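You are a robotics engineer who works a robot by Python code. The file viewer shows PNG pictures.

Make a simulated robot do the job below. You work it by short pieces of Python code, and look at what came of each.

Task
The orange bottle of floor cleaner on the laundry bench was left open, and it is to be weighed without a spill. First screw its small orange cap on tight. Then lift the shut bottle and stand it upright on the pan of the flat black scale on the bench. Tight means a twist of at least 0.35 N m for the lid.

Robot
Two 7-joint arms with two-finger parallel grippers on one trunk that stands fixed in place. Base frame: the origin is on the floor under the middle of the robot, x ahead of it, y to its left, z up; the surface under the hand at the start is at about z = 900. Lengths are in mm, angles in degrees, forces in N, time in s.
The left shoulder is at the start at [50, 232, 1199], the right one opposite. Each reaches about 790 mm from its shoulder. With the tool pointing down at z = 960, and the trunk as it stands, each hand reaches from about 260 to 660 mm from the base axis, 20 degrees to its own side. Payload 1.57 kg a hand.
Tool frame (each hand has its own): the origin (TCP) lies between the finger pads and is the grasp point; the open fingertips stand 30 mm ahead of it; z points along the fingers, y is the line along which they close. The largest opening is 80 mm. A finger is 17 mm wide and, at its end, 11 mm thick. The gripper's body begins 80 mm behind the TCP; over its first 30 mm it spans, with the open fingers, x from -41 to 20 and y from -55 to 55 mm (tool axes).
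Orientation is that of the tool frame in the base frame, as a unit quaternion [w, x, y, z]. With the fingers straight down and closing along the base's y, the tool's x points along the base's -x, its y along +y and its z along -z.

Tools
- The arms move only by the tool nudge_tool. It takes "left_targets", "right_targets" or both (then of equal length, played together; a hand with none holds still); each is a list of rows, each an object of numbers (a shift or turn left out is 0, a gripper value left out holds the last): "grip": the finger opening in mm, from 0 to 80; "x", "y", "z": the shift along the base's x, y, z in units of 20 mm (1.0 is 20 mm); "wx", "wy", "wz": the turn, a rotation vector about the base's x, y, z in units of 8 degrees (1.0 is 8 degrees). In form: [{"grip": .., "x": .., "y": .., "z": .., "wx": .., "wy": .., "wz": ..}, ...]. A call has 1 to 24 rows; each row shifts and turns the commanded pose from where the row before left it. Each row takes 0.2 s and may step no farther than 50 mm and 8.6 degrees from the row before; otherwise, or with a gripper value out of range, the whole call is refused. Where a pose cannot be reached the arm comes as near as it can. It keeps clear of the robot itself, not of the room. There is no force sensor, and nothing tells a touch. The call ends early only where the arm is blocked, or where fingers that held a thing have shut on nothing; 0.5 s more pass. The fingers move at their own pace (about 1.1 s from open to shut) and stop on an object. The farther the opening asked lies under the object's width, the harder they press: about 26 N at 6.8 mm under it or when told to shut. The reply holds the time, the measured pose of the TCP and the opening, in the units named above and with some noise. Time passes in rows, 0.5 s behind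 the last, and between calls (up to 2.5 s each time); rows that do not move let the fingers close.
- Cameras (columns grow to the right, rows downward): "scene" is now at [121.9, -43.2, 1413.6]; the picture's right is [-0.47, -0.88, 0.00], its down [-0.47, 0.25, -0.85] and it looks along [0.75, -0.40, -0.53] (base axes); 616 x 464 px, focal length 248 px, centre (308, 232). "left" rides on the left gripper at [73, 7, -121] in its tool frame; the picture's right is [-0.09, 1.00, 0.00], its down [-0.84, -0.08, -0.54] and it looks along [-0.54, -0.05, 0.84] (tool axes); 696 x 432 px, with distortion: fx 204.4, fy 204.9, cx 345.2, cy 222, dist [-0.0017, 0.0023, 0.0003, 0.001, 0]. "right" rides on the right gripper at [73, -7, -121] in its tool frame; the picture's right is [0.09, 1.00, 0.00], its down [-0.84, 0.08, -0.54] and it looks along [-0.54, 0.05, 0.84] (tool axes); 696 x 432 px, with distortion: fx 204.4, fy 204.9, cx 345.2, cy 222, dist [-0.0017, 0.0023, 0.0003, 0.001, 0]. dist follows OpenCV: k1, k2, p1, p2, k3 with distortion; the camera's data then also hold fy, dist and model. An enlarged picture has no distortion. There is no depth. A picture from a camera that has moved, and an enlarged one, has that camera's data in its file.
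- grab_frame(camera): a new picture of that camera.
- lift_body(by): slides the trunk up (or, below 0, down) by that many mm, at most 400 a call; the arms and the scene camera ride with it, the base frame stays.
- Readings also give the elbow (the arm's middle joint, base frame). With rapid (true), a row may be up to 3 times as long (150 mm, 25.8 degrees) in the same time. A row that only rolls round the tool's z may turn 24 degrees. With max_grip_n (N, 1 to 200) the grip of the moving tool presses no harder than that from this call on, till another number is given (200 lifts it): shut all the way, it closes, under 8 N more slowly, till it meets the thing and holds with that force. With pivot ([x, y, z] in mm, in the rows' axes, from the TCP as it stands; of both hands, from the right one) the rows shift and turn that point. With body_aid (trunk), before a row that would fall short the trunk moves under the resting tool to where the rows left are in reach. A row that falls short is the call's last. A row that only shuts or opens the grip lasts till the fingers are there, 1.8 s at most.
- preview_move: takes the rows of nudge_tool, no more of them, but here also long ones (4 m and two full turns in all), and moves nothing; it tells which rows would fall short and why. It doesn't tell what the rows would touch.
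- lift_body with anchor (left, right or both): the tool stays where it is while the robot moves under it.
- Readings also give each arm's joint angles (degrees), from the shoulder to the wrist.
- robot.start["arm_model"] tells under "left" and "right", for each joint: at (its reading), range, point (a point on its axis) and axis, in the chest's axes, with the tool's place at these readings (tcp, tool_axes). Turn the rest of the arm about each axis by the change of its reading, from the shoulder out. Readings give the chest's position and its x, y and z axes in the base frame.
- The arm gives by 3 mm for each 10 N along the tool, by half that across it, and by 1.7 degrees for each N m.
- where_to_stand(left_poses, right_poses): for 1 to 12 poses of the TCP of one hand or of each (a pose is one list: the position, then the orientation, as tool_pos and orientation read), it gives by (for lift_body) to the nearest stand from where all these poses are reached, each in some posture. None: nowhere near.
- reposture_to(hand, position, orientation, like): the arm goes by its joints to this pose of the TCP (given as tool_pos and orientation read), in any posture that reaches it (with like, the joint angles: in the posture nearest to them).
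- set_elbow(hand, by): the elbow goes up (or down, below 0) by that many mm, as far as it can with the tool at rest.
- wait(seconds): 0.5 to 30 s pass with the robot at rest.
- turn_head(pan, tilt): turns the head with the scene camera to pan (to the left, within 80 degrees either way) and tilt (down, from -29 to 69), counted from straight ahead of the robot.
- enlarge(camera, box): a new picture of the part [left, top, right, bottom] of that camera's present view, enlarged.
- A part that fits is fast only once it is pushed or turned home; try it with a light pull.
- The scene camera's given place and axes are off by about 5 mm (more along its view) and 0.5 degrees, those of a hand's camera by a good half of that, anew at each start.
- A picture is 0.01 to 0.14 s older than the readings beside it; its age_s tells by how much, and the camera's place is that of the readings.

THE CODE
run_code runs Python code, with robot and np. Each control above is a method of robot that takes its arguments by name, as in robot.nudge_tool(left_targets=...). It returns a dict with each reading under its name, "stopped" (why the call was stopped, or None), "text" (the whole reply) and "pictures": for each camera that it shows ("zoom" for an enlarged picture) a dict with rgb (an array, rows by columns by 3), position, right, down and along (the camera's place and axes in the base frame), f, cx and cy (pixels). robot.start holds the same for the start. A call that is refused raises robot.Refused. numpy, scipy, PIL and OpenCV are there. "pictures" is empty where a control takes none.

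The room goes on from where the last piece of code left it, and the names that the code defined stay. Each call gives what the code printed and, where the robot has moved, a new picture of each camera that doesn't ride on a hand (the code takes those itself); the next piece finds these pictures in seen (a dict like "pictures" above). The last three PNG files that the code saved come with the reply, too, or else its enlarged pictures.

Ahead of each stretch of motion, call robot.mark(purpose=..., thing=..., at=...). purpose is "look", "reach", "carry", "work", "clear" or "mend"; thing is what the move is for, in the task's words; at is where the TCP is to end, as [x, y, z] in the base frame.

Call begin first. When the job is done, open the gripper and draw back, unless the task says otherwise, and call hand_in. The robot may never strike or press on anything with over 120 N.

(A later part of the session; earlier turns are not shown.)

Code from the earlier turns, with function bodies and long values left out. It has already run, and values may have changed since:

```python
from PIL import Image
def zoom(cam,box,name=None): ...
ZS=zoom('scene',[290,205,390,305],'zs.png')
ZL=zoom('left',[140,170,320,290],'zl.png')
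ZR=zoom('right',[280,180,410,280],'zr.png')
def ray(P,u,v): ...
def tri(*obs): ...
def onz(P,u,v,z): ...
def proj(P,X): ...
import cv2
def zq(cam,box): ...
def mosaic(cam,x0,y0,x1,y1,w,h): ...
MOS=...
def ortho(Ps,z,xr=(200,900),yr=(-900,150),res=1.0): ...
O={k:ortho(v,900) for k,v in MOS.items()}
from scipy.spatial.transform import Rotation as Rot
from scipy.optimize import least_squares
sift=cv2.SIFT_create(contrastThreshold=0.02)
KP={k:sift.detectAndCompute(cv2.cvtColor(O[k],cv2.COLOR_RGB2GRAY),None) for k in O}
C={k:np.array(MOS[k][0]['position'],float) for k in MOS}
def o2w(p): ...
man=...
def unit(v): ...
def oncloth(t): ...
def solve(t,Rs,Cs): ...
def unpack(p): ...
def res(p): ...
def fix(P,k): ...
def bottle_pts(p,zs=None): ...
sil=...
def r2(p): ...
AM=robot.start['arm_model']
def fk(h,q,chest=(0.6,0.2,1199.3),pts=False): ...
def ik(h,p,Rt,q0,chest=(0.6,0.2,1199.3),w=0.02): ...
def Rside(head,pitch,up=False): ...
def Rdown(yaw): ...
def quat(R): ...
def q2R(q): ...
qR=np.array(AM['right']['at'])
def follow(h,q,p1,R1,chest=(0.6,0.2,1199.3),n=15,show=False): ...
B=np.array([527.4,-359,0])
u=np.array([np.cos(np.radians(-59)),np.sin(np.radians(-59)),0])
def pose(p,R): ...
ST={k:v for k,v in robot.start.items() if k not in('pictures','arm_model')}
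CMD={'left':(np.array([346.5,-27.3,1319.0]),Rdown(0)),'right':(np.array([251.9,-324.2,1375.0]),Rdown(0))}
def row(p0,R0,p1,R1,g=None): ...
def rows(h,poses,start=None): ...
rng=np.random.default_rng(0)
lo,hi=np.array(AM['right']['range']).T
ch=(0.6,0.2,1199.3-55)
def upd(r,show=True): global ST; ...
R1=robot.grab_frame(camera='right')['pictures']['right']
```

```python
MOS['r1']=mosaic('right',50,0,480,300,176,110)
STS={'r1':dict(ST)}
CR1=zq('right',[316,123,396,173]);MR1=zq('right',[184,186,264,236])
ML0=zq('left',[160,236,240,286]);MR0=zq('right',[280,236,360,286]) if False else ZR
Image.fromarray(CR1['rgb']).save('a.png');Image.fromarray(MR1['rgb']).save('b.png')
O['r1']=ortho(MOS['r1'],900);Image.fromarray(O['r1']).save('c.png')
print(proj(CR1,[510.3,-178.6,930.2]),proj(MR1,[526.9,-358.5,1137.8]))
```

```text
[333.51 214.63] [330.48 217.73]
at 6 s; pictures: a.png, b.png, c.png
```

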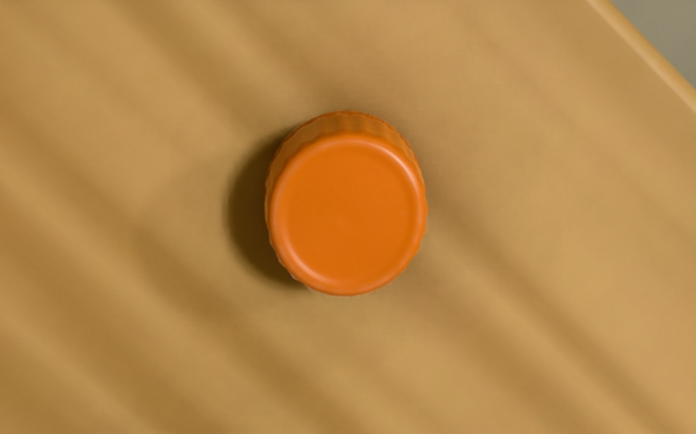

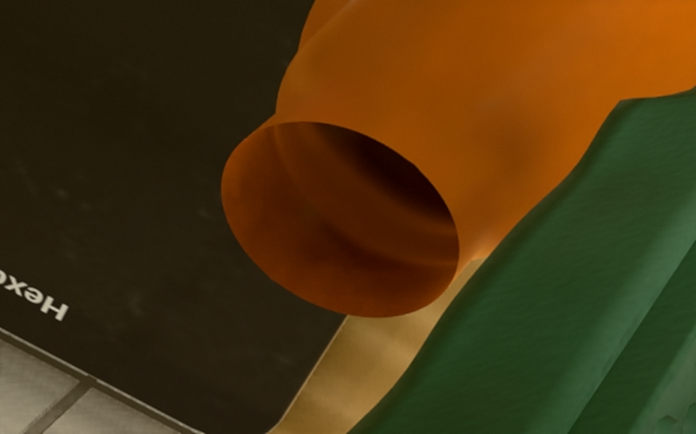

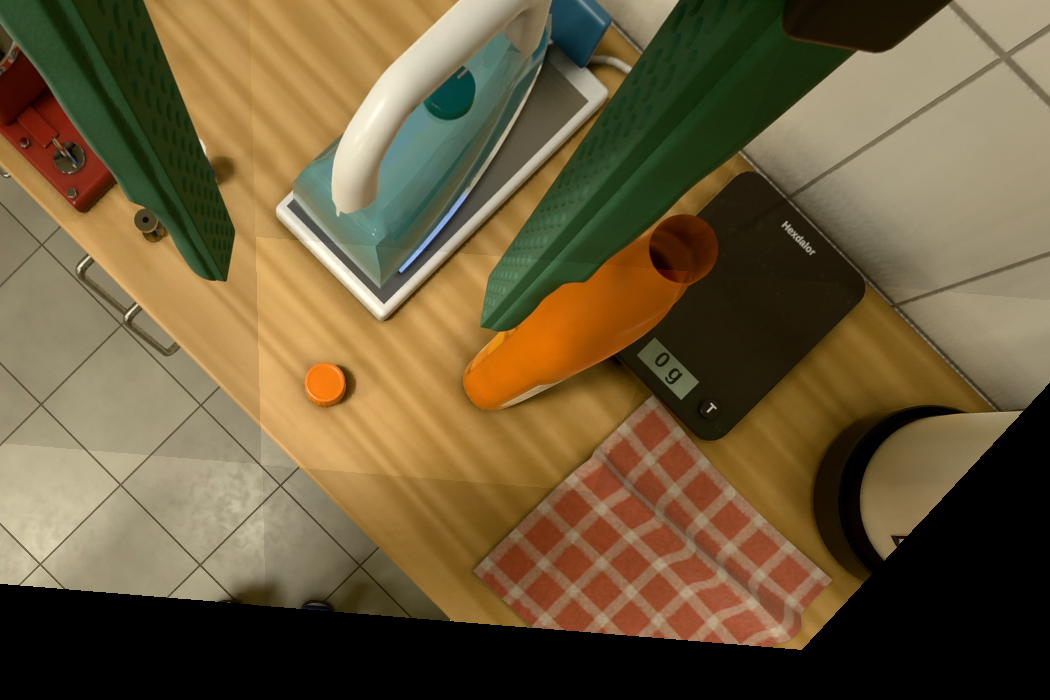

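```python
for k in MOS:
    print(k,np.std([P['position'] for P in MOS[k]],0),np.degrees(np.std([P['along'] for P in MOS[k]],0)))
TR=zq('right',[275,155,415,242]);TL=zq('left',[275,155,415,242]);TS=zq('scene',[245,165,335,233])
for n,P in(('a',TR),('b',TL),('c',TS)):Image.fromarray(np.uint8(255*(P['rgb']/255.)**0.6)).save(n+'.png')
def toolpose(h,S=None):
    S=S or ST;return np.array(S[h+'_tool_pos']),q2R(S[h+'_orientation'])
for h,P in(('right',TR),('left',TL),('right',TS)):
    p,R=toolpose(h);print(h,[proj(P,p+R@np.array([x,y,30])).round().tolist() for y in(-40,40) for x in(-7,7)])
```

```text
s [0. 0. 0.] [0. 0. 0.]
l [0. 0. 0.] [0. 0. 0.]
r [0. 0. 0.] [0. 0. 0.]
r1 [0. 0. 0.] [0. 0. 0.]
right [[93.0, 214.0], [89.0, 135.0], [566.0, 253.0], [583.0, 177.0]]
left [[128.0, 265.0], [110.0, 189.0], [604.0, 226.0], [608.0, 147.0]]
right [[446.0, 289.0], [463.0, 312.0], [148.0, 332.0], [157.0, 358.0]]
at 6 s; pictures: a.png, b.png, c.png
```

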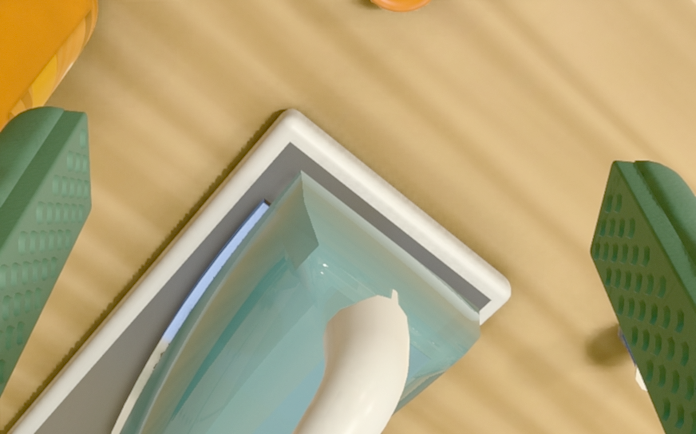

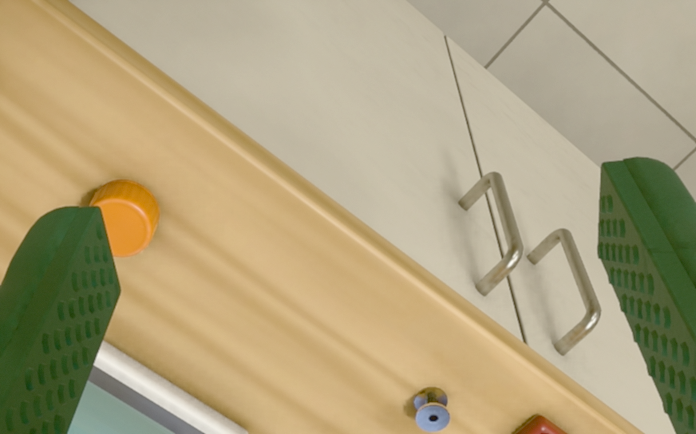

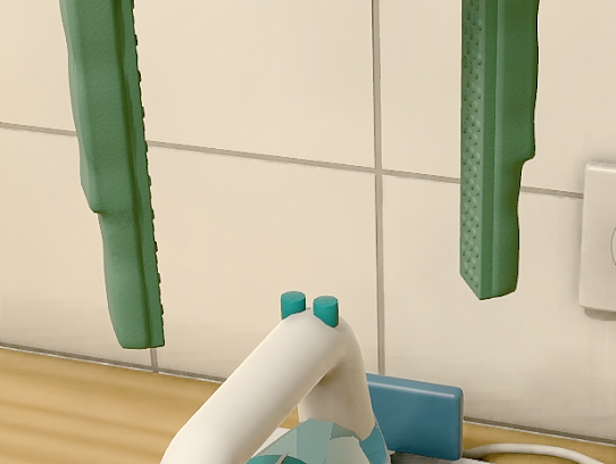

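```python
def axes(P): return np.stack([P['right'],P['down'],P['along']],1)
CAM={'s':0,'l':1,'r':2}
def corr(P,c,p):
    i=CAM[c];A=axes(P);A2=A@Rot.from_rotvec(np.radians(p[6*i:6*i+3])).as_matrix()
    Q=dict(P);Q['position']=np.array(P['position'])+A@p[6*i+3:6*i+6];Q['right'],Q['down'],Q['along']=A2.T
    return Q
def match(a,b,maxd=40,nmax=120):
    for k in(a,b):
        if k not in KP:KP[k]=sift.detectAndCompute(cv2.cvtColor(O[k],cv2.COLOR_RGB2GRAY),None)
        C[k]=np.array(MOS[k][0]['position'],float)
    out=[]
    for x,y in cv2.BFMatcher().knnMatch(KP[a][1],KP[b][1],k=2):
        if x.distance<0.72*y.distance:
            pa=np.array(KP[a][0][x.queryIdx].pt);pb=np.array(KP[b][0][x.trainIdx].pt)
            if np.linalg.norm(pa-pb)<maxd: out.append({a:unit(o2w(pa)-C[a]),b:unit(o2w(pb)-C[b])})
    on=[t for t in out if oncloth(t)];off=[t for t in out if not oncloth(t)]
    return on[::max(1,len(on)//40)]+off
views=['s','l','r','r1'];T2=[]
for i,a in enumerate(views):
    for b in views[i+1:]:T2+=match(a,b)
man2=[dict(man[0],r1=ray(MR1,340,219)[1]),dict(man[1],r1=ray(CR1,347,213)[1]),man[2],dict(man[3],r1=o2w((338,216))-C['r1'])]
man2=[{k:unit(v) for k,v in t.items()} for t in man2]
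import itertools
def pairs(T): return [{a:t[a],b:t[b]} for t in T for a,b in itertools.combinations(t,2)]
FING=[(TR,'r',toolpose('right'),[(-1,-1,91,208),(1,-1,86,112),(-1,1,590,252),(1,1,612,160)],2.0),
(TL,'l',toolpose('left'),[(-1,-1,121,290),(1,-1,99,207),(-1,1,598,256),(1,1,602,163)],2.0),
(TS,'s',toolpose('right'),[(-1,-1,460,272),(1,-1,479,300),(1,1,164,346)],2.0)]
def BA(T,views,x0=None):
    vi={k:i for i,k in enumerate(views)}
    ia=np.array([vi[list(t)[0]] for t in T]);ib=np.array([vi[list(t)[1]] for t in T])
    da=np.array([list(t.values())[0] for t in T]);db=np.array([list(t.values())[1] for t in T])
    sg=np.array([.4]*3+[4,4,8]+([.25]*3+[2.3,2.3,5])*2+[1,.5]+([.06]*3+[.3]*3)*len(views))
    def VC(p):
        RR=[];CC=[]
        for j,k in enumerate(views):
            P=MOS[k][0];Q=corr(P,k[0],p);e=p[20+6*j:26+6*j]
            RR.append(Rot.from_rotvec(np.radians(e[:3])).as_matrix()@axes(Q)@np.linalg.inv(axes(P)));CC.append(Q['position']+e[3:])
        return np.array(RR),np.array(CC)
    def f(p):
        RR,CC=VC(p);a=np.einsum('nij,nj->ni',RR[ia],da);b=np.einsum('nij,nj->ni',RR[ib],db)
        n=np.cross(a,b);e=((CC[ia]-CC[ib])*n).sum(1)/np.linalg.norm(n,axis=1)/0.7
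        r=[np.sign(e)*np.sqrt(2*np.log1p(e*e/2))]
        for P,c,(tp,tR),obs,s_ in FING:
            Q=corr(P,c,p)
            for sx,sy,uu,vv in obs:r.append((proj(Q,tp+tR@np.array([sx*(8.3+p[18]),sy*(40.4+p[19]),30]))-[uu,vv])/s_)
        return np.concatenate(r+[p/sg])
    s=least_squares(f,np.zeros(len(sg)) if x0 is None else np.r_[x0,np.zeros(len(sg)-len(x0))])
    RR,CC=VC(s.x);return s,dict(zip(views,RR)),dict(zip(views,CC))
s1,RV,CV=BA(T2+pairs(man2)*2,views);CAL=s1.x
print(CAL[:18].reshape(3,6),CAL[18:20],CAL[20:].reshape(-1,6),s1.cost,len(T2))
def tr(t):
    A,b,Ms=solve(t,RV,CV);X=np.linalg.solve(A,b);return X,[round(float(np.linalg.norm(Mm@(X-c))),2) for Mm,c in Ms]
for t in man2:print(tr(t))
Z=[(tr(t)[0],oncloth(t)) for t in T2 if 'r' in t and max(tr(t)[1])<.4]
print('cloth',np.percentile([x[2] for x,o in Z if o],[10,50,90]));print(np.array([x for x,o in Z if not o and x[2]<912]).round(1).tolist())
```

```text
[[-0.04 -0.31 -0.15 -0.66  2.95  3.2 ]
 [ 0.35 -0.05  0.09  1.27 -2.48 -1.97]
 [-0.01  0.23 -0.15 -2.57  0.96  6.12]] [-0.14  0.43] [[ 0.01 -0.01  0.04  0.04  0.11  0.01]
 [-0.02  0.04 -0.03 -0.13 -0.27 -0.11]
 [ 0.04 -0.03  0.02 -0.11  0.18  0.09]
 [-0.    0.02  0.    0.2  -0.02  0.02]] 316.3507714919567 702
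(array([ 532.61, -359.6 , 1132.12]), [0.18, 0.22, 0.14, 0.16])
(array([ 515.01, -176.99,  922.58]), [0.14, 0.14, 0.1])
(array([719.56, -54.8 , 940.83]), [0.25, 0.12, 0.35])
(array([ 639.81, -189.48,  978.52]), [0.41, 0.48, 0.68, 0.72])
cloth [899.58 900.14 901.19]
[[708.2, -80.8, 900.0], [590.7, -262.9, 898.6], [337.7, -337.7, 901.3], [341.4, -337.9, 901.2], [341.4, -337.9, 901.2], [364.0, -349.9, 901.1], [357.4, -353.0, 901.2], [369.5, -355.2, 902.7], [304.6, -359.6, 900.8], [375.2, -365.2, 901.3], [369.8, -365.9, 900.8], [389.0, -373.9, 902.1], [382.5, -379.3, 902.4], [390.1, -380.6, 900.8], [396.5, -382.4, 901.4], [393.1, -392.4, 900.9], [397.2, -393.8, 901.6], [408.8, -405.2, 900.8], [424.8, -416.2, 901.1], [418.8, -421.4, 901.2], [430.1, -420.6, 902.7], [425.0, -421.4, 902.1], [786.9, -451.9, 899.3], [216.6, -548.7, 899.6], [214.6, -553.0, 900.7], [233.4, -571.1, 900.3], [222.1, -571.1, 900.5], [232.2, -573.9, 900.8], [228.4, -576.1, 899.4], [236.0, -577.8, 900.9], [245.3, -582.1, 900.7], [239.4, -587.8, 899.6], [255.7, -598.1, 900.3], [264.1, -605.4, 901.7], [268.8, -604.1, 902.9], [386.3, -618.3, 901.4], [491.1, -637.8, 907.6], [307.6, -654.4, 898.5], [333.2, -662.9, 901.0], [318.5, -663.6, 900.6], [318.5, -663.6, 900.6], [222.9, -671.7, 898.5], [222.9, -671.7, 898.5], [323.9, -670.5, 901.1], [327.5, -675.7, 901.3], [839.2, -33.3, 899.7], [839.2, -33.3, 899.7], [839.2, -33.3, 899.7], [684.1, -102.5, 900.1], [548.5, -135.9, 899.2], [329.9, -325.5, 900.1], [351.0, -337.0, 900.0], [337.7, -337.7, 901.3], [341.4, -337.9, 901.1], [341.4, -337.9, 901.1], [357.3, -353.0, 900.6], [357.5, -353.0, 900.6], [303.3, -355.3, 900.4], [356.0, -365.3, 901.1], [369.7, -365.9, 901.0], [369.8, -378.5, 901.0], [369.8, -378.5, 901.0], [382.9, -379.5, 901.3], [390.0, -380.6, 900.8], [397.6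, -388.4, 901.2], [393.0, -392.4, 901.3], [397.3, -393.9, 901.2], [408.9, -405.2, 900.8], [398.0, -406.4, 900.9], [398.0, -406.4, 900.9], [419.8, -410.0, 901.4], [424.8, -416.3, 901.1], [419.0, -421.5, 900.9], [430.1, -420.8, 902.1], [425.1, -421.5, 901.8], [453.1, -455.9, 901.4], [448.8, -554.8, 900.0], [463.9, -570.4, 899.7], [224.9, -587.9, 898.3], [224.7, -587.7, 898.8], [385.5, -611.9, 900.6], [359.0, -633.7, 900.9], [354.6, -645.2, 901.0], [345.5, -651.2, 899.6], [333.2, -662.9, 901.0], [327.4, -672.5, 899.8], [330.3, -675.7, 902.0], [574.7, -181.8, 899.7], [562.5, -193.6, 898.9], [526.6, -211.4, 897.2], [573.1, -235.7, 900.1], [603.6, -281.7, 903.6], [330.7, -330.5, 902.5], [330.7, -330.5, 902.5], [337.7, -337.7, 901.2], [341.3, -337.8, 901.0], [324.5, -340.2, 900.7], [359.3, -344.6, 901.2], [314.1, -351.8, 901.3], [303.2, -355.4, 901.3], [375.2, -365.2, 901.0], [369.7, -365.9, 901.0], [383.1, -379.8, 900.6], [397.8, -388.5, 900.7], [393.0, -392.3, 900.8], [397.3, -393.9, 901.1], [431.2, -402.4, 902.1], [408.5, -405.0, 900.9], [424.8, -416.4, 901.0], [427.7, -417.9, 901.5], [418.7, -421.4, 901.2], [424.8, -421.3, 902.3], [434.3, -435.0, 908.6], [831.9, -439.3, 901.8], [446.5, -449.6, 906.2], [386.9, -619.0, 899.7], [355.1, -649.7, 900.6], [318.6, -664.6, 899.4], [326.8, -671.6, 901.2]]
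at 6 s; pictures: none, as the robot has not moved
```

```python
from scipy.interpolate import PchipInterpolator,CubicSpline
from scipy.spatial.transform import Slerp
def path(h,wps,n,ts=None,g=None,g0=None,ease=True):
    p0,R0=CMD[h];P=np.array([p0]+[w[0] for w in wps],float);RR=[R0]+[w[1] for w in wps]
    if ts is None:
        d=np.r_[0,np.cumsum(np.linalg.norm(np.diff(P,axis=0),axis=1)+1e-6)];ts=d/d[-1]
    sp=PchipInterpolator(ts,P,axis=0);sl=Slerp(ts,Rot.from_matrix(RR))
    v=np.minimum(np.minimum(np.arange(1,n+1),np.arange(n,0,-1)),3.) if ease else np.ones(n)
    s=np.clip(np.cumsum(v)/v.sum(),0,1)
    g0=ST[h+'_grip_width'] if g0 is None else g0
    return [(sp(x),sl(x).as_matrix(),None if g is None else g) for x in s]
def go(left=None,right=None,preview=False,show=True,**kw):
    a={}
    if left:a['left_targets']=rows('left',left)
    if right:a['right_targets']=rows('right',right)
    if preview:
        for k,v in a.items():print(k,'max step',max(20*np.linalg.norm([r['x'],r['y'],r['z']]) for r in v).round(1),max(8*np.linalg.norm([r['wx'],r['wy'],r['wz']]) for r in v).round(1))
        print(robot.preview_move(**a)['text']);return
    r=upd(robot.nudge_tool(**a,**kw),show)
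    for h,v in(('left',left),('right',right)):
        if v:
            CMD[h]=(np.array(v[-1][0],float),v[-1][1]);p,R=toolpose(h)
            print(h,'err',p-CMD[h][0],np.degrees(Rot.from_matrix(R@CMD[h][1].T).as_rotvec()))
    if r['stopped']:print('STOPPED',r['stopped'])
    return r
robot.mark(purpose='reach',thing='small orange cap',at=[515,-177,934])
r=upd(robot.lift_body(by=-60))
for h in CMD:CMD[h]=(CMD[h][0]+[0,0,-60],CMD[h][1])
pr=path('right',[([515,-177,975],Rdown(-10))],8,g=58)
go(right=pr,preview=True)
go(right=pr)
R2=robot.grab_frame(camera='right')['pictures']['right'];Image.fromarray(R2['rgb']).save('a.png')
def zat(cam,X,w):
    P=robot.grab_frame(camera=cam)['pictures'][cam];uu,vv=proj(corr(P,cam[0],CAL),X);H,W=P['rgb'].shape[:2];hh=w*H/W
    l=int(np.clip(uu-w/2,0,W-w));t=int(np.clip(vv-hh/2,0,H-hh))
    return corr(zq(cam,[l,t,l+int(w),t+int(hh)]),cam[0],CAL)
def save(P,n,gam=1):Image.fromarray(np.uint8(255*(P['rgb']/255.)**gam)).save(n)
def circ(c,r,R=np.eye(3)):
    t=np.linspace(0,2*np.pi,120,endpoint=False);return np.array(c,float)+np.stack([r*np.cos(t),r*np.sin(t),0*t],-1)@R.T
def draw(P,curves,n,gam=1):
    im=np.uint8(255*(P['rgb']/255.)**gam).copy()
    for c in curves:
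        for q in proj(P,c)[::2]:cv2.circle(im,(int(q[0]),int(q[1])),1,(0,0,255),-1)
    Image.fromarray(im).save(n)
CR2=zat('right',[515,-177,915],110);draw(CR2,[circ([515,-177,921.5],19.2),circ([515,-177,900],19.6)],'b.png')
```

```text
clock: 7.0
left_tool_pos: [345.7, -27.1, 1260.1]
left_orientation: [0.0, 0.0, 1.0, 0.001]
left_grip_width: 80.0
left_joint angles: [131.4, 0.3, -78.8, 63.5, 125.5, -115.4, 75.7]
left_elbow: [266.2, 215.1, 1335.8]
right_tool_pos: [480.1, -195.3, 1187.2]
right_orientation: [0.001, 0.086, 0.996, -0.001]
right_grip_width: 79.8
right_joint angles: [138.3, 24.7, -122.6, 68.4, -47.8, 99.2, -135.7]
right_elbow: [240.8, -338.0, 1335.3]
trunk travel left (down, up): [-308.0, 135.0]
chest position: [-0.2, -0.2, 1140.4]
chest axes: [[1.0, 0.0, 0.0002], [0.0, 1.0, 0.0], [-0.0002, 0.0, 1.0]]
head pan, tilt: [-27.8, 31.8]
right_targets max step 35.6 0.0
every row is in reach
clock: 9.1
left_tool_pos: [346.5, -27.5, 1260.0]
left_orientation: [0.0, 0.0, 1.0, 0.001]
left_grip_width: 80.0
left_joint angles: [131.4, 0.3, -78.8, 63.6, 125.5, -115.3, 75.7]
left_elbow: [270.1, 213.2, 1336.9]
right_tool_pos: [514.0, -176.6, 975.4]
right_orientation: [0.001, 0.086, 0.996, -0.001]
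right_grip_width: 58.1
right_joint angles: [117.4, 26.5, -125.5, 80.4, -61.4, 74.1, -128.0]
right_elbow: [298.2, -348.9, 1256.0]
right joints allow a turn about the tool's z of: [310.0, -40.0]
trunk travel left (down, up): [-308.0, 135.0]
chest position: [-0.0, -0.2, 1140.2]
chest axes: [[1.0, 0.0, 0.0], [0.0, 1.0, 0.0], [0.0, 0.0, 1.0]]
head pan, tilt: [-27.8, 31.8]
right err [-1.   0.4  0.4] [-0.12 -0.1   0.13]
at 9 s; pictures: scene, a.png, b.png
```

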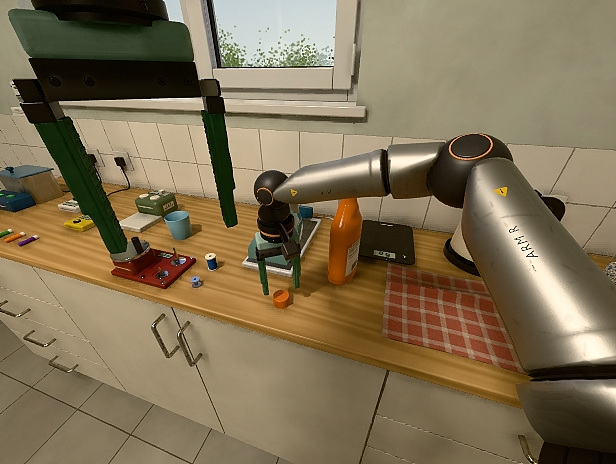

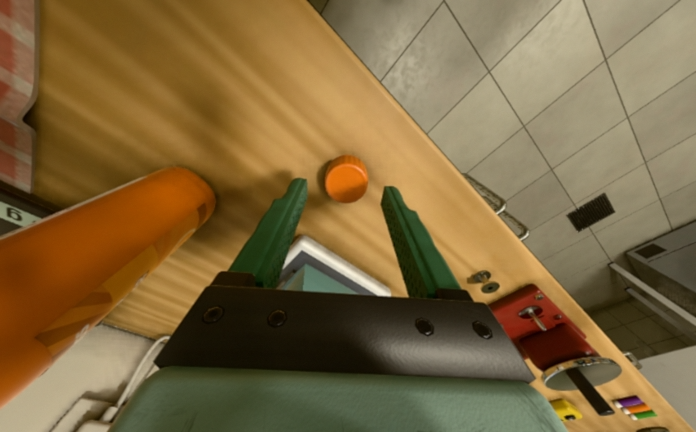

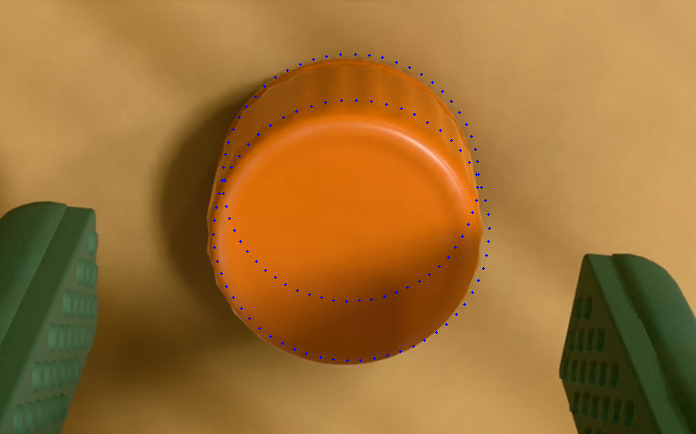

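```python
robot.mark(purpose='reach',thing='small orange cap',at=[516.3,-178.1,934])
G=np.array([516.3,-178.1,934])
pr=path('right',[(G,Rdown(-10))],4)+[(G,Rdown(-10),0)]
go(right=pr)
CR3=zat('right',[515.5,-178,915],110);draw(CR3,[circ([516.3,-178.1,921.5],19.2),circ([516.3,-178.1,900],19.6)],'a.png')
CS3=zat('scene',[515.5,-178,915],60);draw(CS3,[circ([516.3,-178.1,921.5],19.2),circ([516.3,-178.1,900],19.6)],'b.png')
STS['g']=dict(ST)
```

```text
clock: 11.2
left_tool_pos: [346.6, -27.5, 1259.9]
left_orientation: [0.0, 0.0, 1.0, 0.001]
left_grip_width: 80.0
left_joint angles: [131.3, 0.3, -78.8, 63.6, 125.5, -115.3, 75.8]
left_elbow: [270.1, 213.2, 1336.9]
right_tool_pos: [514.6, -178.5, 935.8]
right_orientation: [0.001, 0.086, 0.996, -0.001]
right_grip_width: 38.7
right_joint angles: [111.7, 27.1, -124.1, 80.5, -66.1, 71.3, -126.4]
right_elbow: [305.6, -350.7, 1228.0]
right joints allow a turn about the tool's z of: [300.0, -40.0]
trunk travel left (down, up): [-308.0, 135.0]
chest position: [-0.0, -0.2, 1140.4]
chest axes: [[1.0, 0.0, 0.0], [0.0, 1.0, 0.0], [0.0, 0.0, 1.0]]
head pan, tilt: [-27.8, 31.8]
right err [-1.7 -0.4  1.8] [-0.12 -0.1   0.13]
at 11 s; pictures: scene, a.png, b.png
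```

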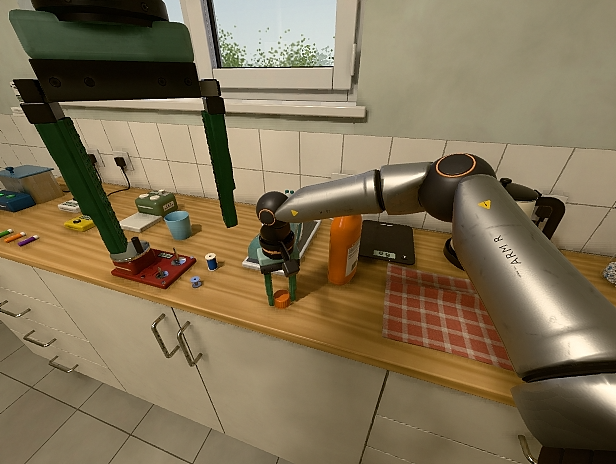

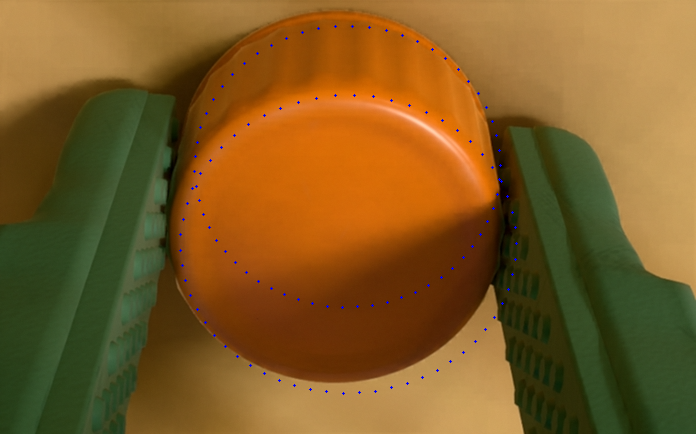

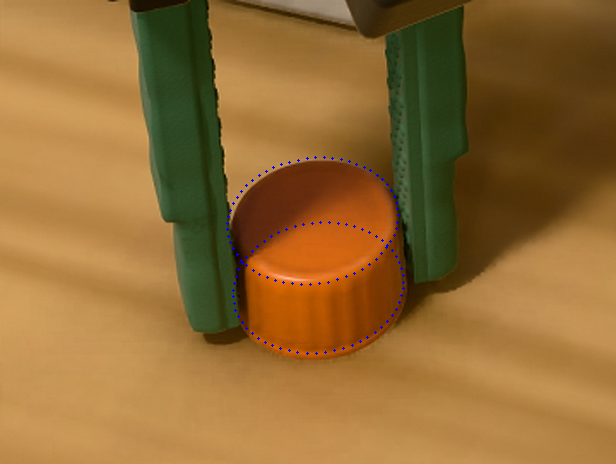

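```python
FS,FL,FR=corr(ZS,'s',CAL),corr(ZL,'l',CAL),corr(ZR,'r',CAL)
sil=[(P,s_[1]) for P,s_ in zip((FS,FL,FR),sil)]
so=least_squares(r2,[532,-359,-59,49,31,2.5,903],diff_step=1e-4);print(so.x.round(1),abs(so.fun).max())
B=np.array([532.7,-359.7,0])
pr=path('right',[([515,-182,1050],Rdown(-10)),([518,-230,1160],Rdown(-10)),([525,-300,1180],Rdown(-10)),([532.6,-359.6,1178],Rdown(-10))],14)
pl=path('left',[([395,-125,1110],Rside(-32,48)),(B-115*u+[0,0,1040],Rside(-59,6))],17,ts=[0,.52,1])
pl=[(*CMD['left'],None)]*4+pl;pr=pr+[pr[-1]]*(len(pl)-len(pr))
def cloud(h,q,ch):
    p,R,P=fk(h,q,ch,pts=True);o=[]
    for a,b,r in((P[1],P[3],60),(P[3],P[5],45),(P[5],p-90*R[:,2],50),(p-80*R[:,2]+45*R[:,1],p+25*R[:,2]+45*R[:,1],12),(p-80*R[:,2]-45*R[:,1],p+25*R[:,2]-45*R[:,1],12),(p+R@[80,0,-125],p+R@[80,0,-150],32)):
        o+=[np.r_[a+s*(b-a),r] for s in np.linspace(0,1,8)]
    return np.array(o)
def clear(pl,pr):
    ch=ST['chest position'];a=np.array(ST['left_joint angles']);b=np.array(ST['right_joint angles']);out=[]
    for l,r in zip(pl,pr):
        a,_=ik('left',l[0],l[1],a,ch);b,_=ik('right',r[0],r[1],b,ch);A_,B_=cloud('left',a,ch),cloud('right',b,ch)
        out.append(round((np.linalg.norm(A_[:,None,:3]-B_[None,:,:3],axis=2)-A_[:,None,3]-B_[None,:,3]).min()))
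    print(out,a.round(),b.round())
clear(pl,pr)
go(left=pl,right=pr,preview=True)
for back in(16,19,22,25):
    print(back);go(left=pl+[(B-back*u+[0,0,1030],Rside(-59,6),None)],right=pr+[pr[-1]],preview=True)
```

```text
[ 534.2 -360.6  -59.4   49.7   31.7    2.6  900.8] 2.5979723639733265
[141, 131, 112, 98, 86, 83, 90, 102, 115, 141, 171, 169, 166, 167, 170, 158, 148, 133, 118, 109, 105] [ 81.  -2. -96.  86.  -6. -30.  91.] [ 128.   31. -121.   41.  -62.  108. -164.]
left_targets max step 25.4 6.9
right_targets max step 34.7 0.0
every row is in reach
16
left_targets max step 99.5 6.9
right_targets max step 34.7 0.0
every row is in reach
19
left_targets max step 96.5 6.9
right_targets max step 34.7 0.0
every row is in reach
22
left_targets max step 93.5 6.9
right_targets max step 34.7 0.0
every row is in reach
25
left_targets max step 90.6 6.9
right_targets max step 34.7 0.0
every row is in reach
at 11 s; pictures: scene
```

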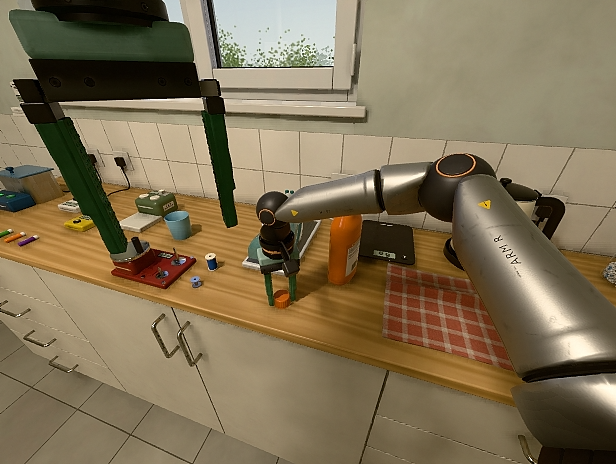

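```python
robot.mark(purpose='carry',thing='small orange cap',at=[532.6,-359.6,1152])
go(left=pl,right=pr)
STS['h']=dict(ST)
MO=np.array([532.6,-359.6,1132.1])
HS=zat('scene',MO+[0,0,8],60);draw(HS,[circ(MO,17)],'a.png')
HR=zat('right',MO+[0,0,8],130);draw(HR,[circ(MO,17)],'b.png',0.8)
HL=zat('left',B+[0,0,1020],330);draw(HL,bottle_pts(so.x,[960,1000,1030,1055]),'c.png',0.8)
```

```text
clock: 16.5
left_tool_pos: [473.0, -261.8, 1039.9]
left_orientation: [0.582, 0.365, 0.647, -0.329]
left_grip_width: 80.0
left_joint angles: [84.3, -2.7, -98.6, 85.4, -8.1, -29.8, 97.0]
left_elbow: [339.8, 198.0, 1104.9]
right_tool_pos: [532.0, -359.2, 1181.9]
right_orientation: [0.001, 0.086, 0.996, -0.002]
right_grip_width: 38.7
right_joint angles: [127.1, 30.3, -118.6, 39.4, -64.0, 109.1, -164.7]
right_elbow: [264.7, -365.1, 1288.9]
left joints allow a turn about the tool's z of: [120.0, -130.0]
right joints allow a turn about the tool's z of: [340.0, -10.0]
trunk travel left (down, up): [-308.0, 135.0]
chest position: [-0.3, 1.5, 1137.9]
chest axes: [[1.0, 0.0, 0.0009], [0.0, 1.0, -0.0008], [-0.0009, 0.0008, 1.0]]
head pan, tilt: [-27.8, 31.8]
left err [-0.47 -0.67 -0.1 ] [-0.    0.06  0.1 ]
right err [-0.6  0.4  3.9] [-0.24 -0.09  0.13]
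at 17 s; pictures: scene, a.png, b.png, c.png
```

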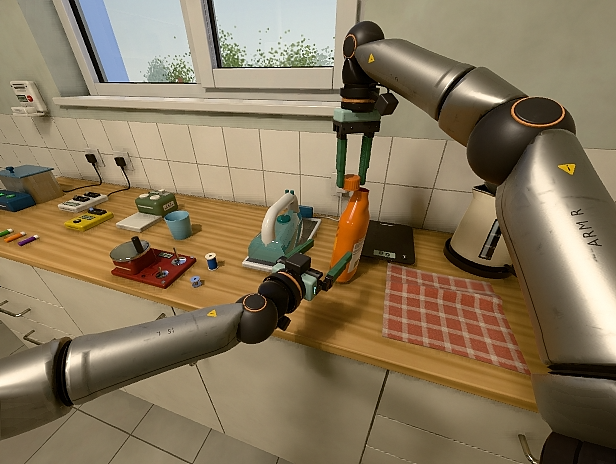

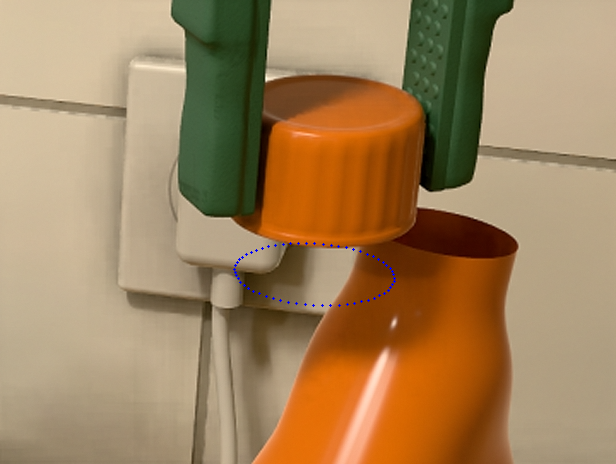

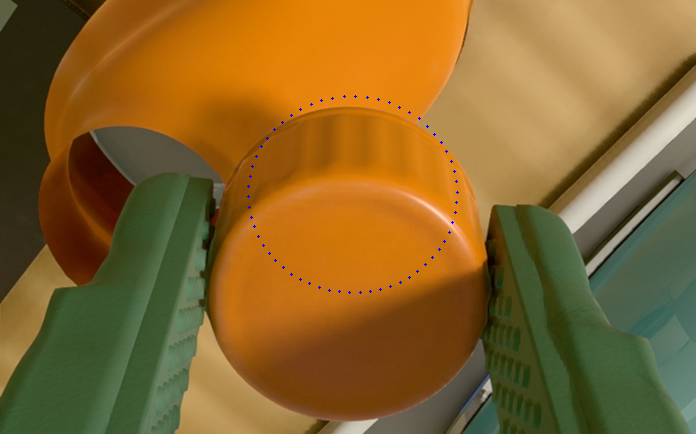

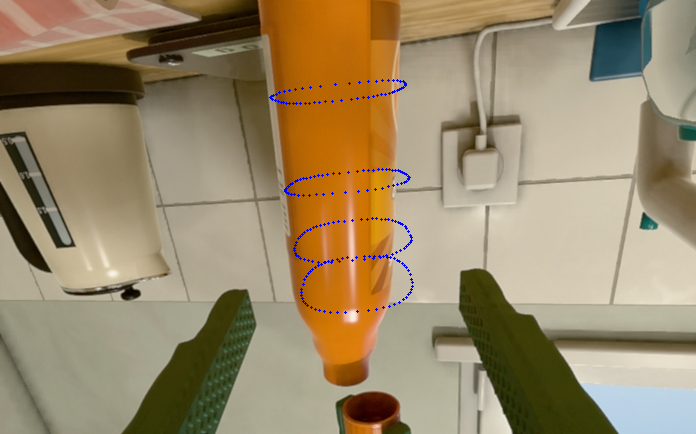

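```python
HS2=zat('scene',B+[0,0,1040],190);draw(HS2,[circ(MO,17)]+bottle_pts(so.x,[901,1055]),'a.png')
HR2=corr(robot.grab_frame(camera='right')['pictures']['right'],'r',CAL);save(HR2,'b.png',0.8)
HL2=corr(robot.grab_frame(camera='left')['pictures']['left'],'l',CAL);draw(HL2,bottle_pts(so.x,[901,1055]),'c.png',0.8)
```

```text
at 17 s; pictures: a.png, b.png, c.png
```

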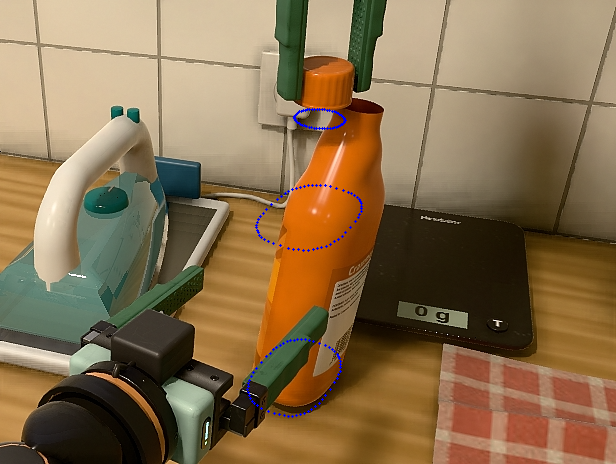

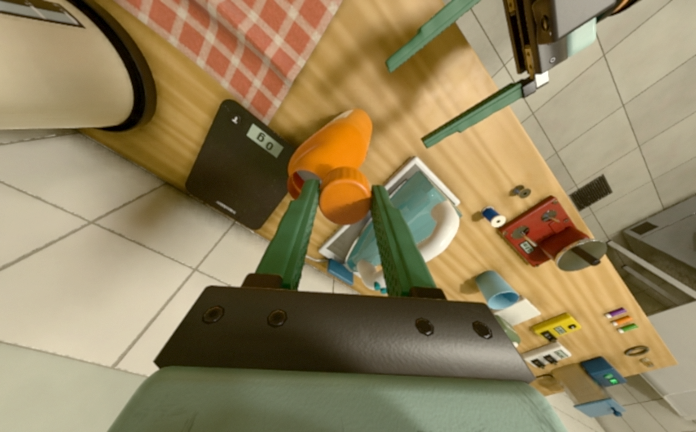

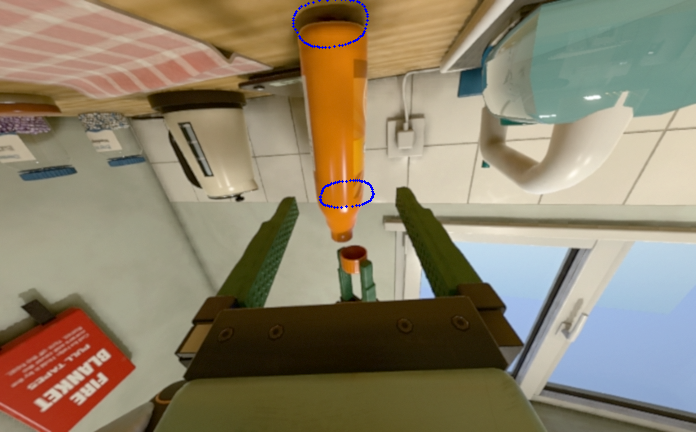

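```python
A1=corr(zq('left',[305,215,395,271]),'l',CAL);save(A1,'a.png',0.8)
A2=corr(zq('scene',[328,168,388,213]),'s',CAL);save(A2,'b.png',0.8)
A3=corr(zq('right',[265,145,385,220]),'r',CAL);save(A3,'c.png',0.8)
print(ray(HS,437,233)[1],ray(HS2,358,107)[1])
print(robot.grab_frame(camera='right')['text'])
```

```text
[ 0.71 -0.6  -0.37] [ 0.71 -0.6  -0.37]
taken
at 17 s; pictures: a.png, b.png, c.png
```

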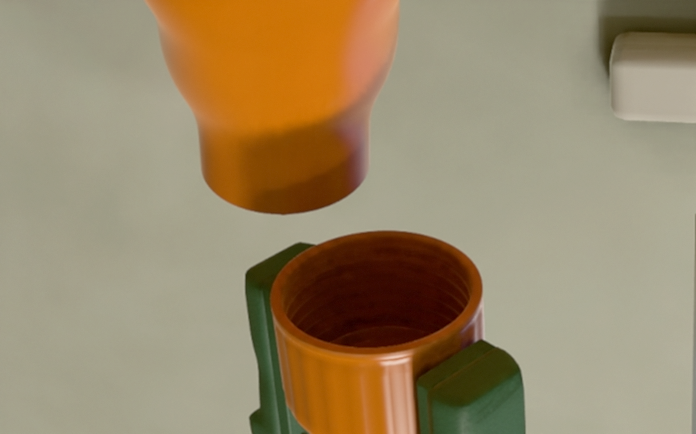

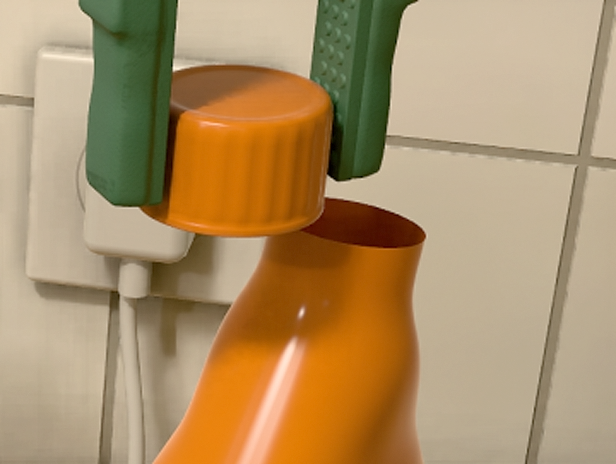

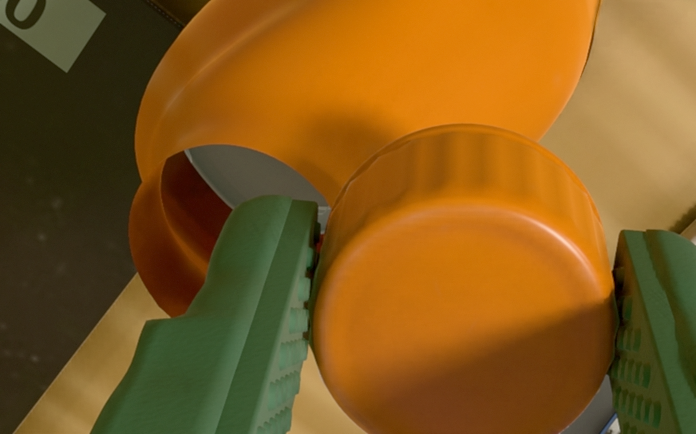

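```python
def cdist(P,curve,pts):
    uv=proj(P,curve);a=uv;b=np.roll(uv,-1,0);out=[]
    for q in pts:
        t=np.clip(((q-a)*(b-a)).sum(1)/((b-a)**2).sum(1),0,1);d=np.linalg.norm(a+t[:,None]*(b-a)-q,axis=1).min()
        out.append(d*(1 if cv2.pointPolygonTest(uv.astype(np.float32),(float(q[0]),float(q[1])),False)<0 else -1))
    return out
def fitc(obs,x0,fixr=None):
    def f(p):
        c=circ(p[:3],fixr or p[5],Rot.from_rotvec(np.radians([p[3],p[4],0])).as_matrix())
        return np.concatenate([cdist(P,c,np.array(pts,float)) for P,pts in obs])
    s=least_squares(f,x0,x_scale=1,diff_step=None);return s.x,s.fun.round(1)
m_obs=[(A1,[(203,175),(215,194),(245,208),(283,214),(325,206),(355,187),(367,165)]),
(A2,[(327,198),(360,201),(395,212),(420,226),(426,236),(412,246),(380,249),(340,244),(305,232)]),
(A3,[(129,215),(140,185),(170,156),(220,145),(270,157),(310,185),(135,260),(160,303)])]
print('mouth',fitc(m_obs,[535,-388,1138,7,1,17]))
c_obs=[(A1,[(271,305),(282,272),(320,244),(380,231),(440,240),(475,265),(483,290)]),
(A2,[(145,211),(180,229),(230,237),(280,234),(315,222)]),
(A3,[(345,188),(385,148),(460,124),(530,137),(580,180)])]
print('cap bottom',fitc(c_obs,[532,-359,1146,0.1,0.1,19.8]))
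print('finger tip',tri((A1,300,242),(A2,340,181),(A3,318,202)))
A4=corr(zq('left',[280,0,390,68]),'l',CAL);draw(A4,bottle_pts(so.x,[900]),'a.png',0.7)
A5=corr(zq('scene',[310,255,370,300]),'s',CAL);draw(A5,bottle_pts(so.x,[900]),'b.png',0.7)
```

```text
mouth (array([ 535.39, -394.84, 1133.74,    9.47,   -1.99,   17.6 ]), array([-11.2,  -5.1,  -3.1,  -0.4,   0.5,   1.9,   4. ,  -1.7,   2.1,   3.3,   4.1,   2.4,  -5.1,  -3.8,  -2.3,  -2.9,   2.5,   4.3,   5.3,   3.5,   1.9,
         0.3,  -3.6,  -8.5]))
cap bottom (array([ 534.29, -359.48, 1146.44,    0.55,   -0.6 ,   20.93]), array([-13.4,  -7.9,  -2.1,   1.3,   3. ,   2.2,  -0.4,  -4.9,  -0.3,   0.9,   1.1,   2.3,   2.7,   4.9,   5.3,   3.3,  -4.4]))
finger tip (array([ 526.7, -381.2, 1145.6]), [4.9, 4.1, 4.5])
at 17 s; pictures: a.png, b.png
```

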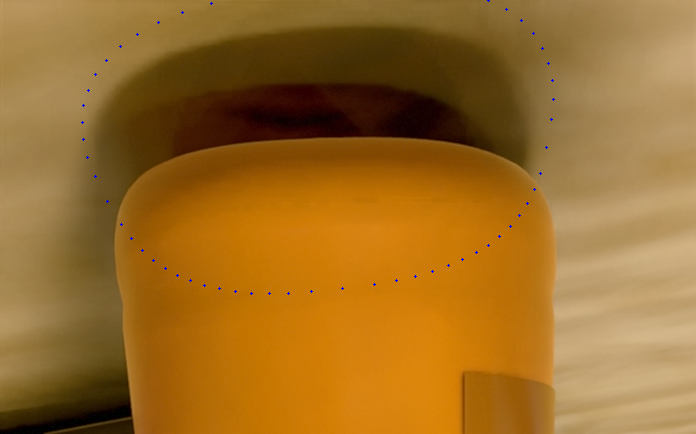

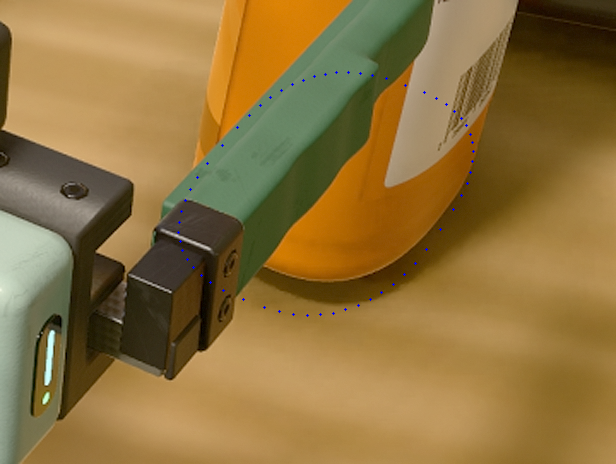

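```python
T=CMD['right'][0]+[-3.5,40,1]
robot.mark(purpose='mend',thing='orange bottle of floor cleaner',at=[float(v) for v in T])
go(right=path('right',[(T,Rdown(-10))],12))
HS=zat('scene',MO+[0,10,8],70);draw(HS,[circ(MO,17)],'a.png')
HR=zat('right',MO+[0,10,8],150);draw(HR,[circ(MO,17)],'b.png',0.8)
HL2=corr(robot.grab_frame(camera='left')['pictures']['left'],'l',CAL);draw(HL2,bottle_pts(so.x,[901,1055]),'c.png',0.8)
```

```text
clock: 19.3
left_tool_pos: [474.8, -262.2, 1039.9]
left_orientation: [0.582, 0.365, 0.647, -0.33]
left_grip_width: 80.0
left_joint angles: [84.2, -2.7, -98.6, 85.3, -8.2, -29.8, 97.0]
left_elbow: [340.7, 195.8, 1103.3]
right_tool_pos: [529.2, -320.2, 1180.0]
right_orientation: [0.0, 0.087, 0.996, -0.002]
right_grip_width: 38.7
right_joint angles: [128.6, 29.9, -118.9, 47.0, -60.9, 106.9, -157.1]
right_elbow: [259.9, -366.0, 1297.5]
right joints allow a turn about the tool's z of: [330.0, -10.0]
trunk travel left (down, up): [-308.0, 135.0]
chest position: [-0.3, -0.3, 1139.7]
chest axes: [[1.0, 0.0, 0.0], [0.0, 1.0, 0.0], [0.0, 0.0, 1.0]]
head pan, tilt: [-27.8, 31.8]
right err [ 0.1 -0.6  1. ] [-0.23  0.02  0.02]
at 19 s; pictures: scene, a.png, b.png, c.png
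```

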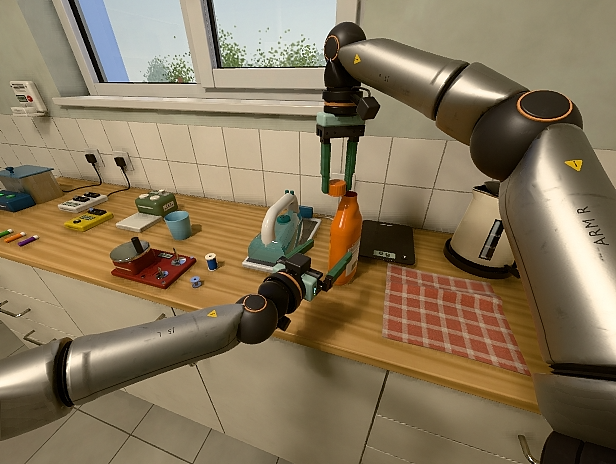

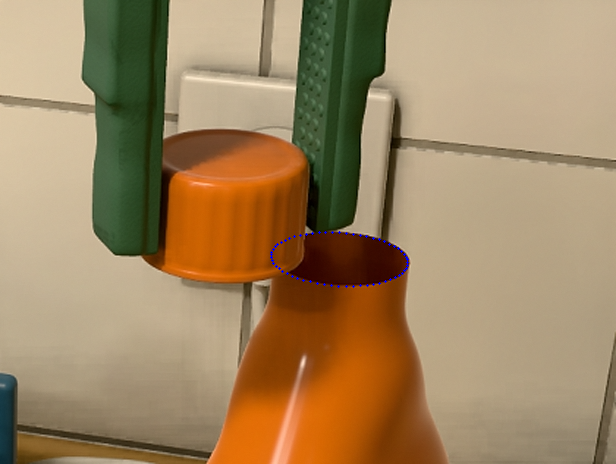

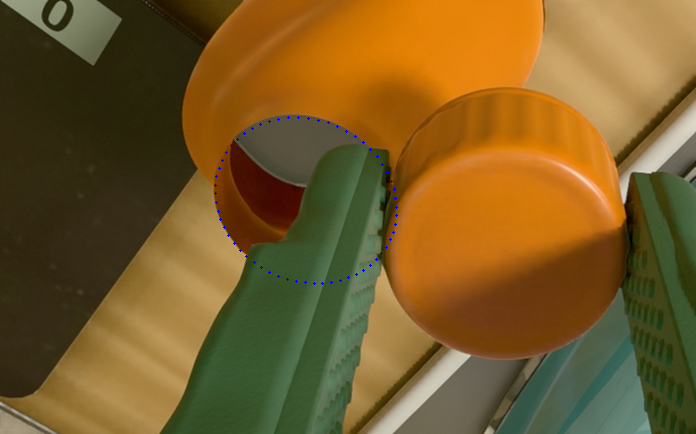

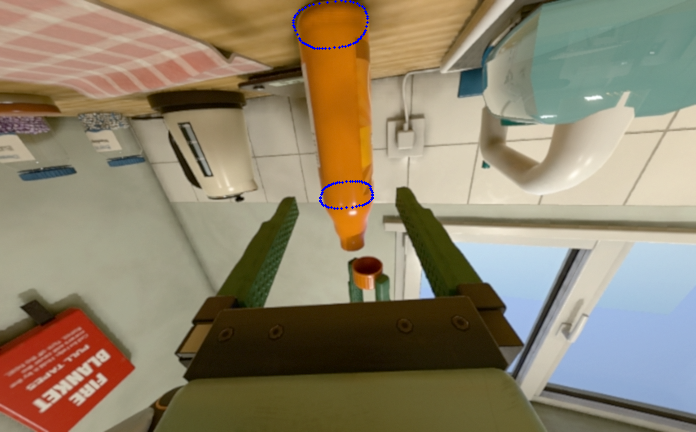

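```python
HL=zat('left',B+[0,0,1050],170);save(HL,'a.png',0.8)
nrm=np.array([-u[1],u[0],0])
im=HL['rgb'].astype(int);mask=(im[...,0]>1.25*im[...,1])&(im[...,0]>2.8*im[...,2])
for v in(100,150,200,230,260,300,340,380,400):
    xs=np.where(mask[v,150:560])[0]+150
    if len(xs):
        o=[]
        for x in(xs[0],xs[-1]+1):
            c,d=ray(HL,x,v);X=c+d*((B-c)@u)/(d@u);o.append(((X-B)@nrm,X[2]))
        print(v,np.round(o,1).tolist(),round((o[0][0]+o[1][0])/2,1))
p,R=toolpose('left');print('tcp lateral',(p-B)@nrm,(CMD['left'][0]-B)@nrm)
GL=B-20*u+[0,0,1030]
pl=path('left',[(GL,Rside(-59,6))],8)
for zz in(1196,1200,1204):
    pr=path('right',[(CMD['right'][0]*[1,1,0]+[0,0,zz-2],Rdown(-10)),([532.6,-359.6,zz],Rdown(-10))],8,ts=[0,.4,1])
    go(left=pl,right=pr,preview=True)
    print(ik('right',pr[-1][0],pr[-1][1],np.array(ST['right_joint angles']),ST['chest position']))
print(ik('left',GL,Rside(-59,6),np.array(ST['left_joint angles']),ST['chest position']))
```

```text
100 [[-27.0, 1012.7], [33.3, 1018.1]] 3.2
150 [[-29.0, 1026.6], [32.5, 1032.1]] 1.8
200 [[-28.8, 1041.4], [32.3, 1046.9]] 1.7
230 [[-28.6, 1050.7], [32.3, 1056.1]] 1.8
260 [[-28.8, 1060.3], [32.3, 1065.7]] 1.8
300 [[-27.1, 1073.7], [26.9, 1078.5]] -0.1
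340 [[-21.3, 1088.2], [54.4, 1094.8]] 16.5
380 [[-18.5, 1103.0], [18.5, 1106.3]] 0.0
400 [[-17.0, 1110.7], [16.1, 1113.6]] -0.4
tcp lateral 0.5862255930779479 2.2194957530805572e-14
left_targets max step 15.9 0.0
right_targets max step 13.6 0.0
every row is in reach
(array([ 127.39,   27.7 , -120.06,   33.99,  -62.71,  111.08, -167.36]), np.float64(0.010782005106940723))
left_targets max step 15.9 0.0
right_targets max step 13.6 0.0
every row is in reach
(array([ 127.34,   26.89, -120.1 ,   32.28,  -62.76,  111.78, -168.18]), np.float64(0.012988884444243285))
left_targets max step 15.9 0.0
right_targets max step 13.6 0.0
every row is in reach
(array([ 127.26,   26.03, -120.15,   30.43,  -62.82,  112.5 , -169.07]), np.float64(0.01575573724483078))
(array([ 79.91, -22.91, -95.88,  48.27, -11.9 , -13.05,  97.76]), np.float64(0.014907374745210467))
at 19 s; pictures: scene, a.png
```

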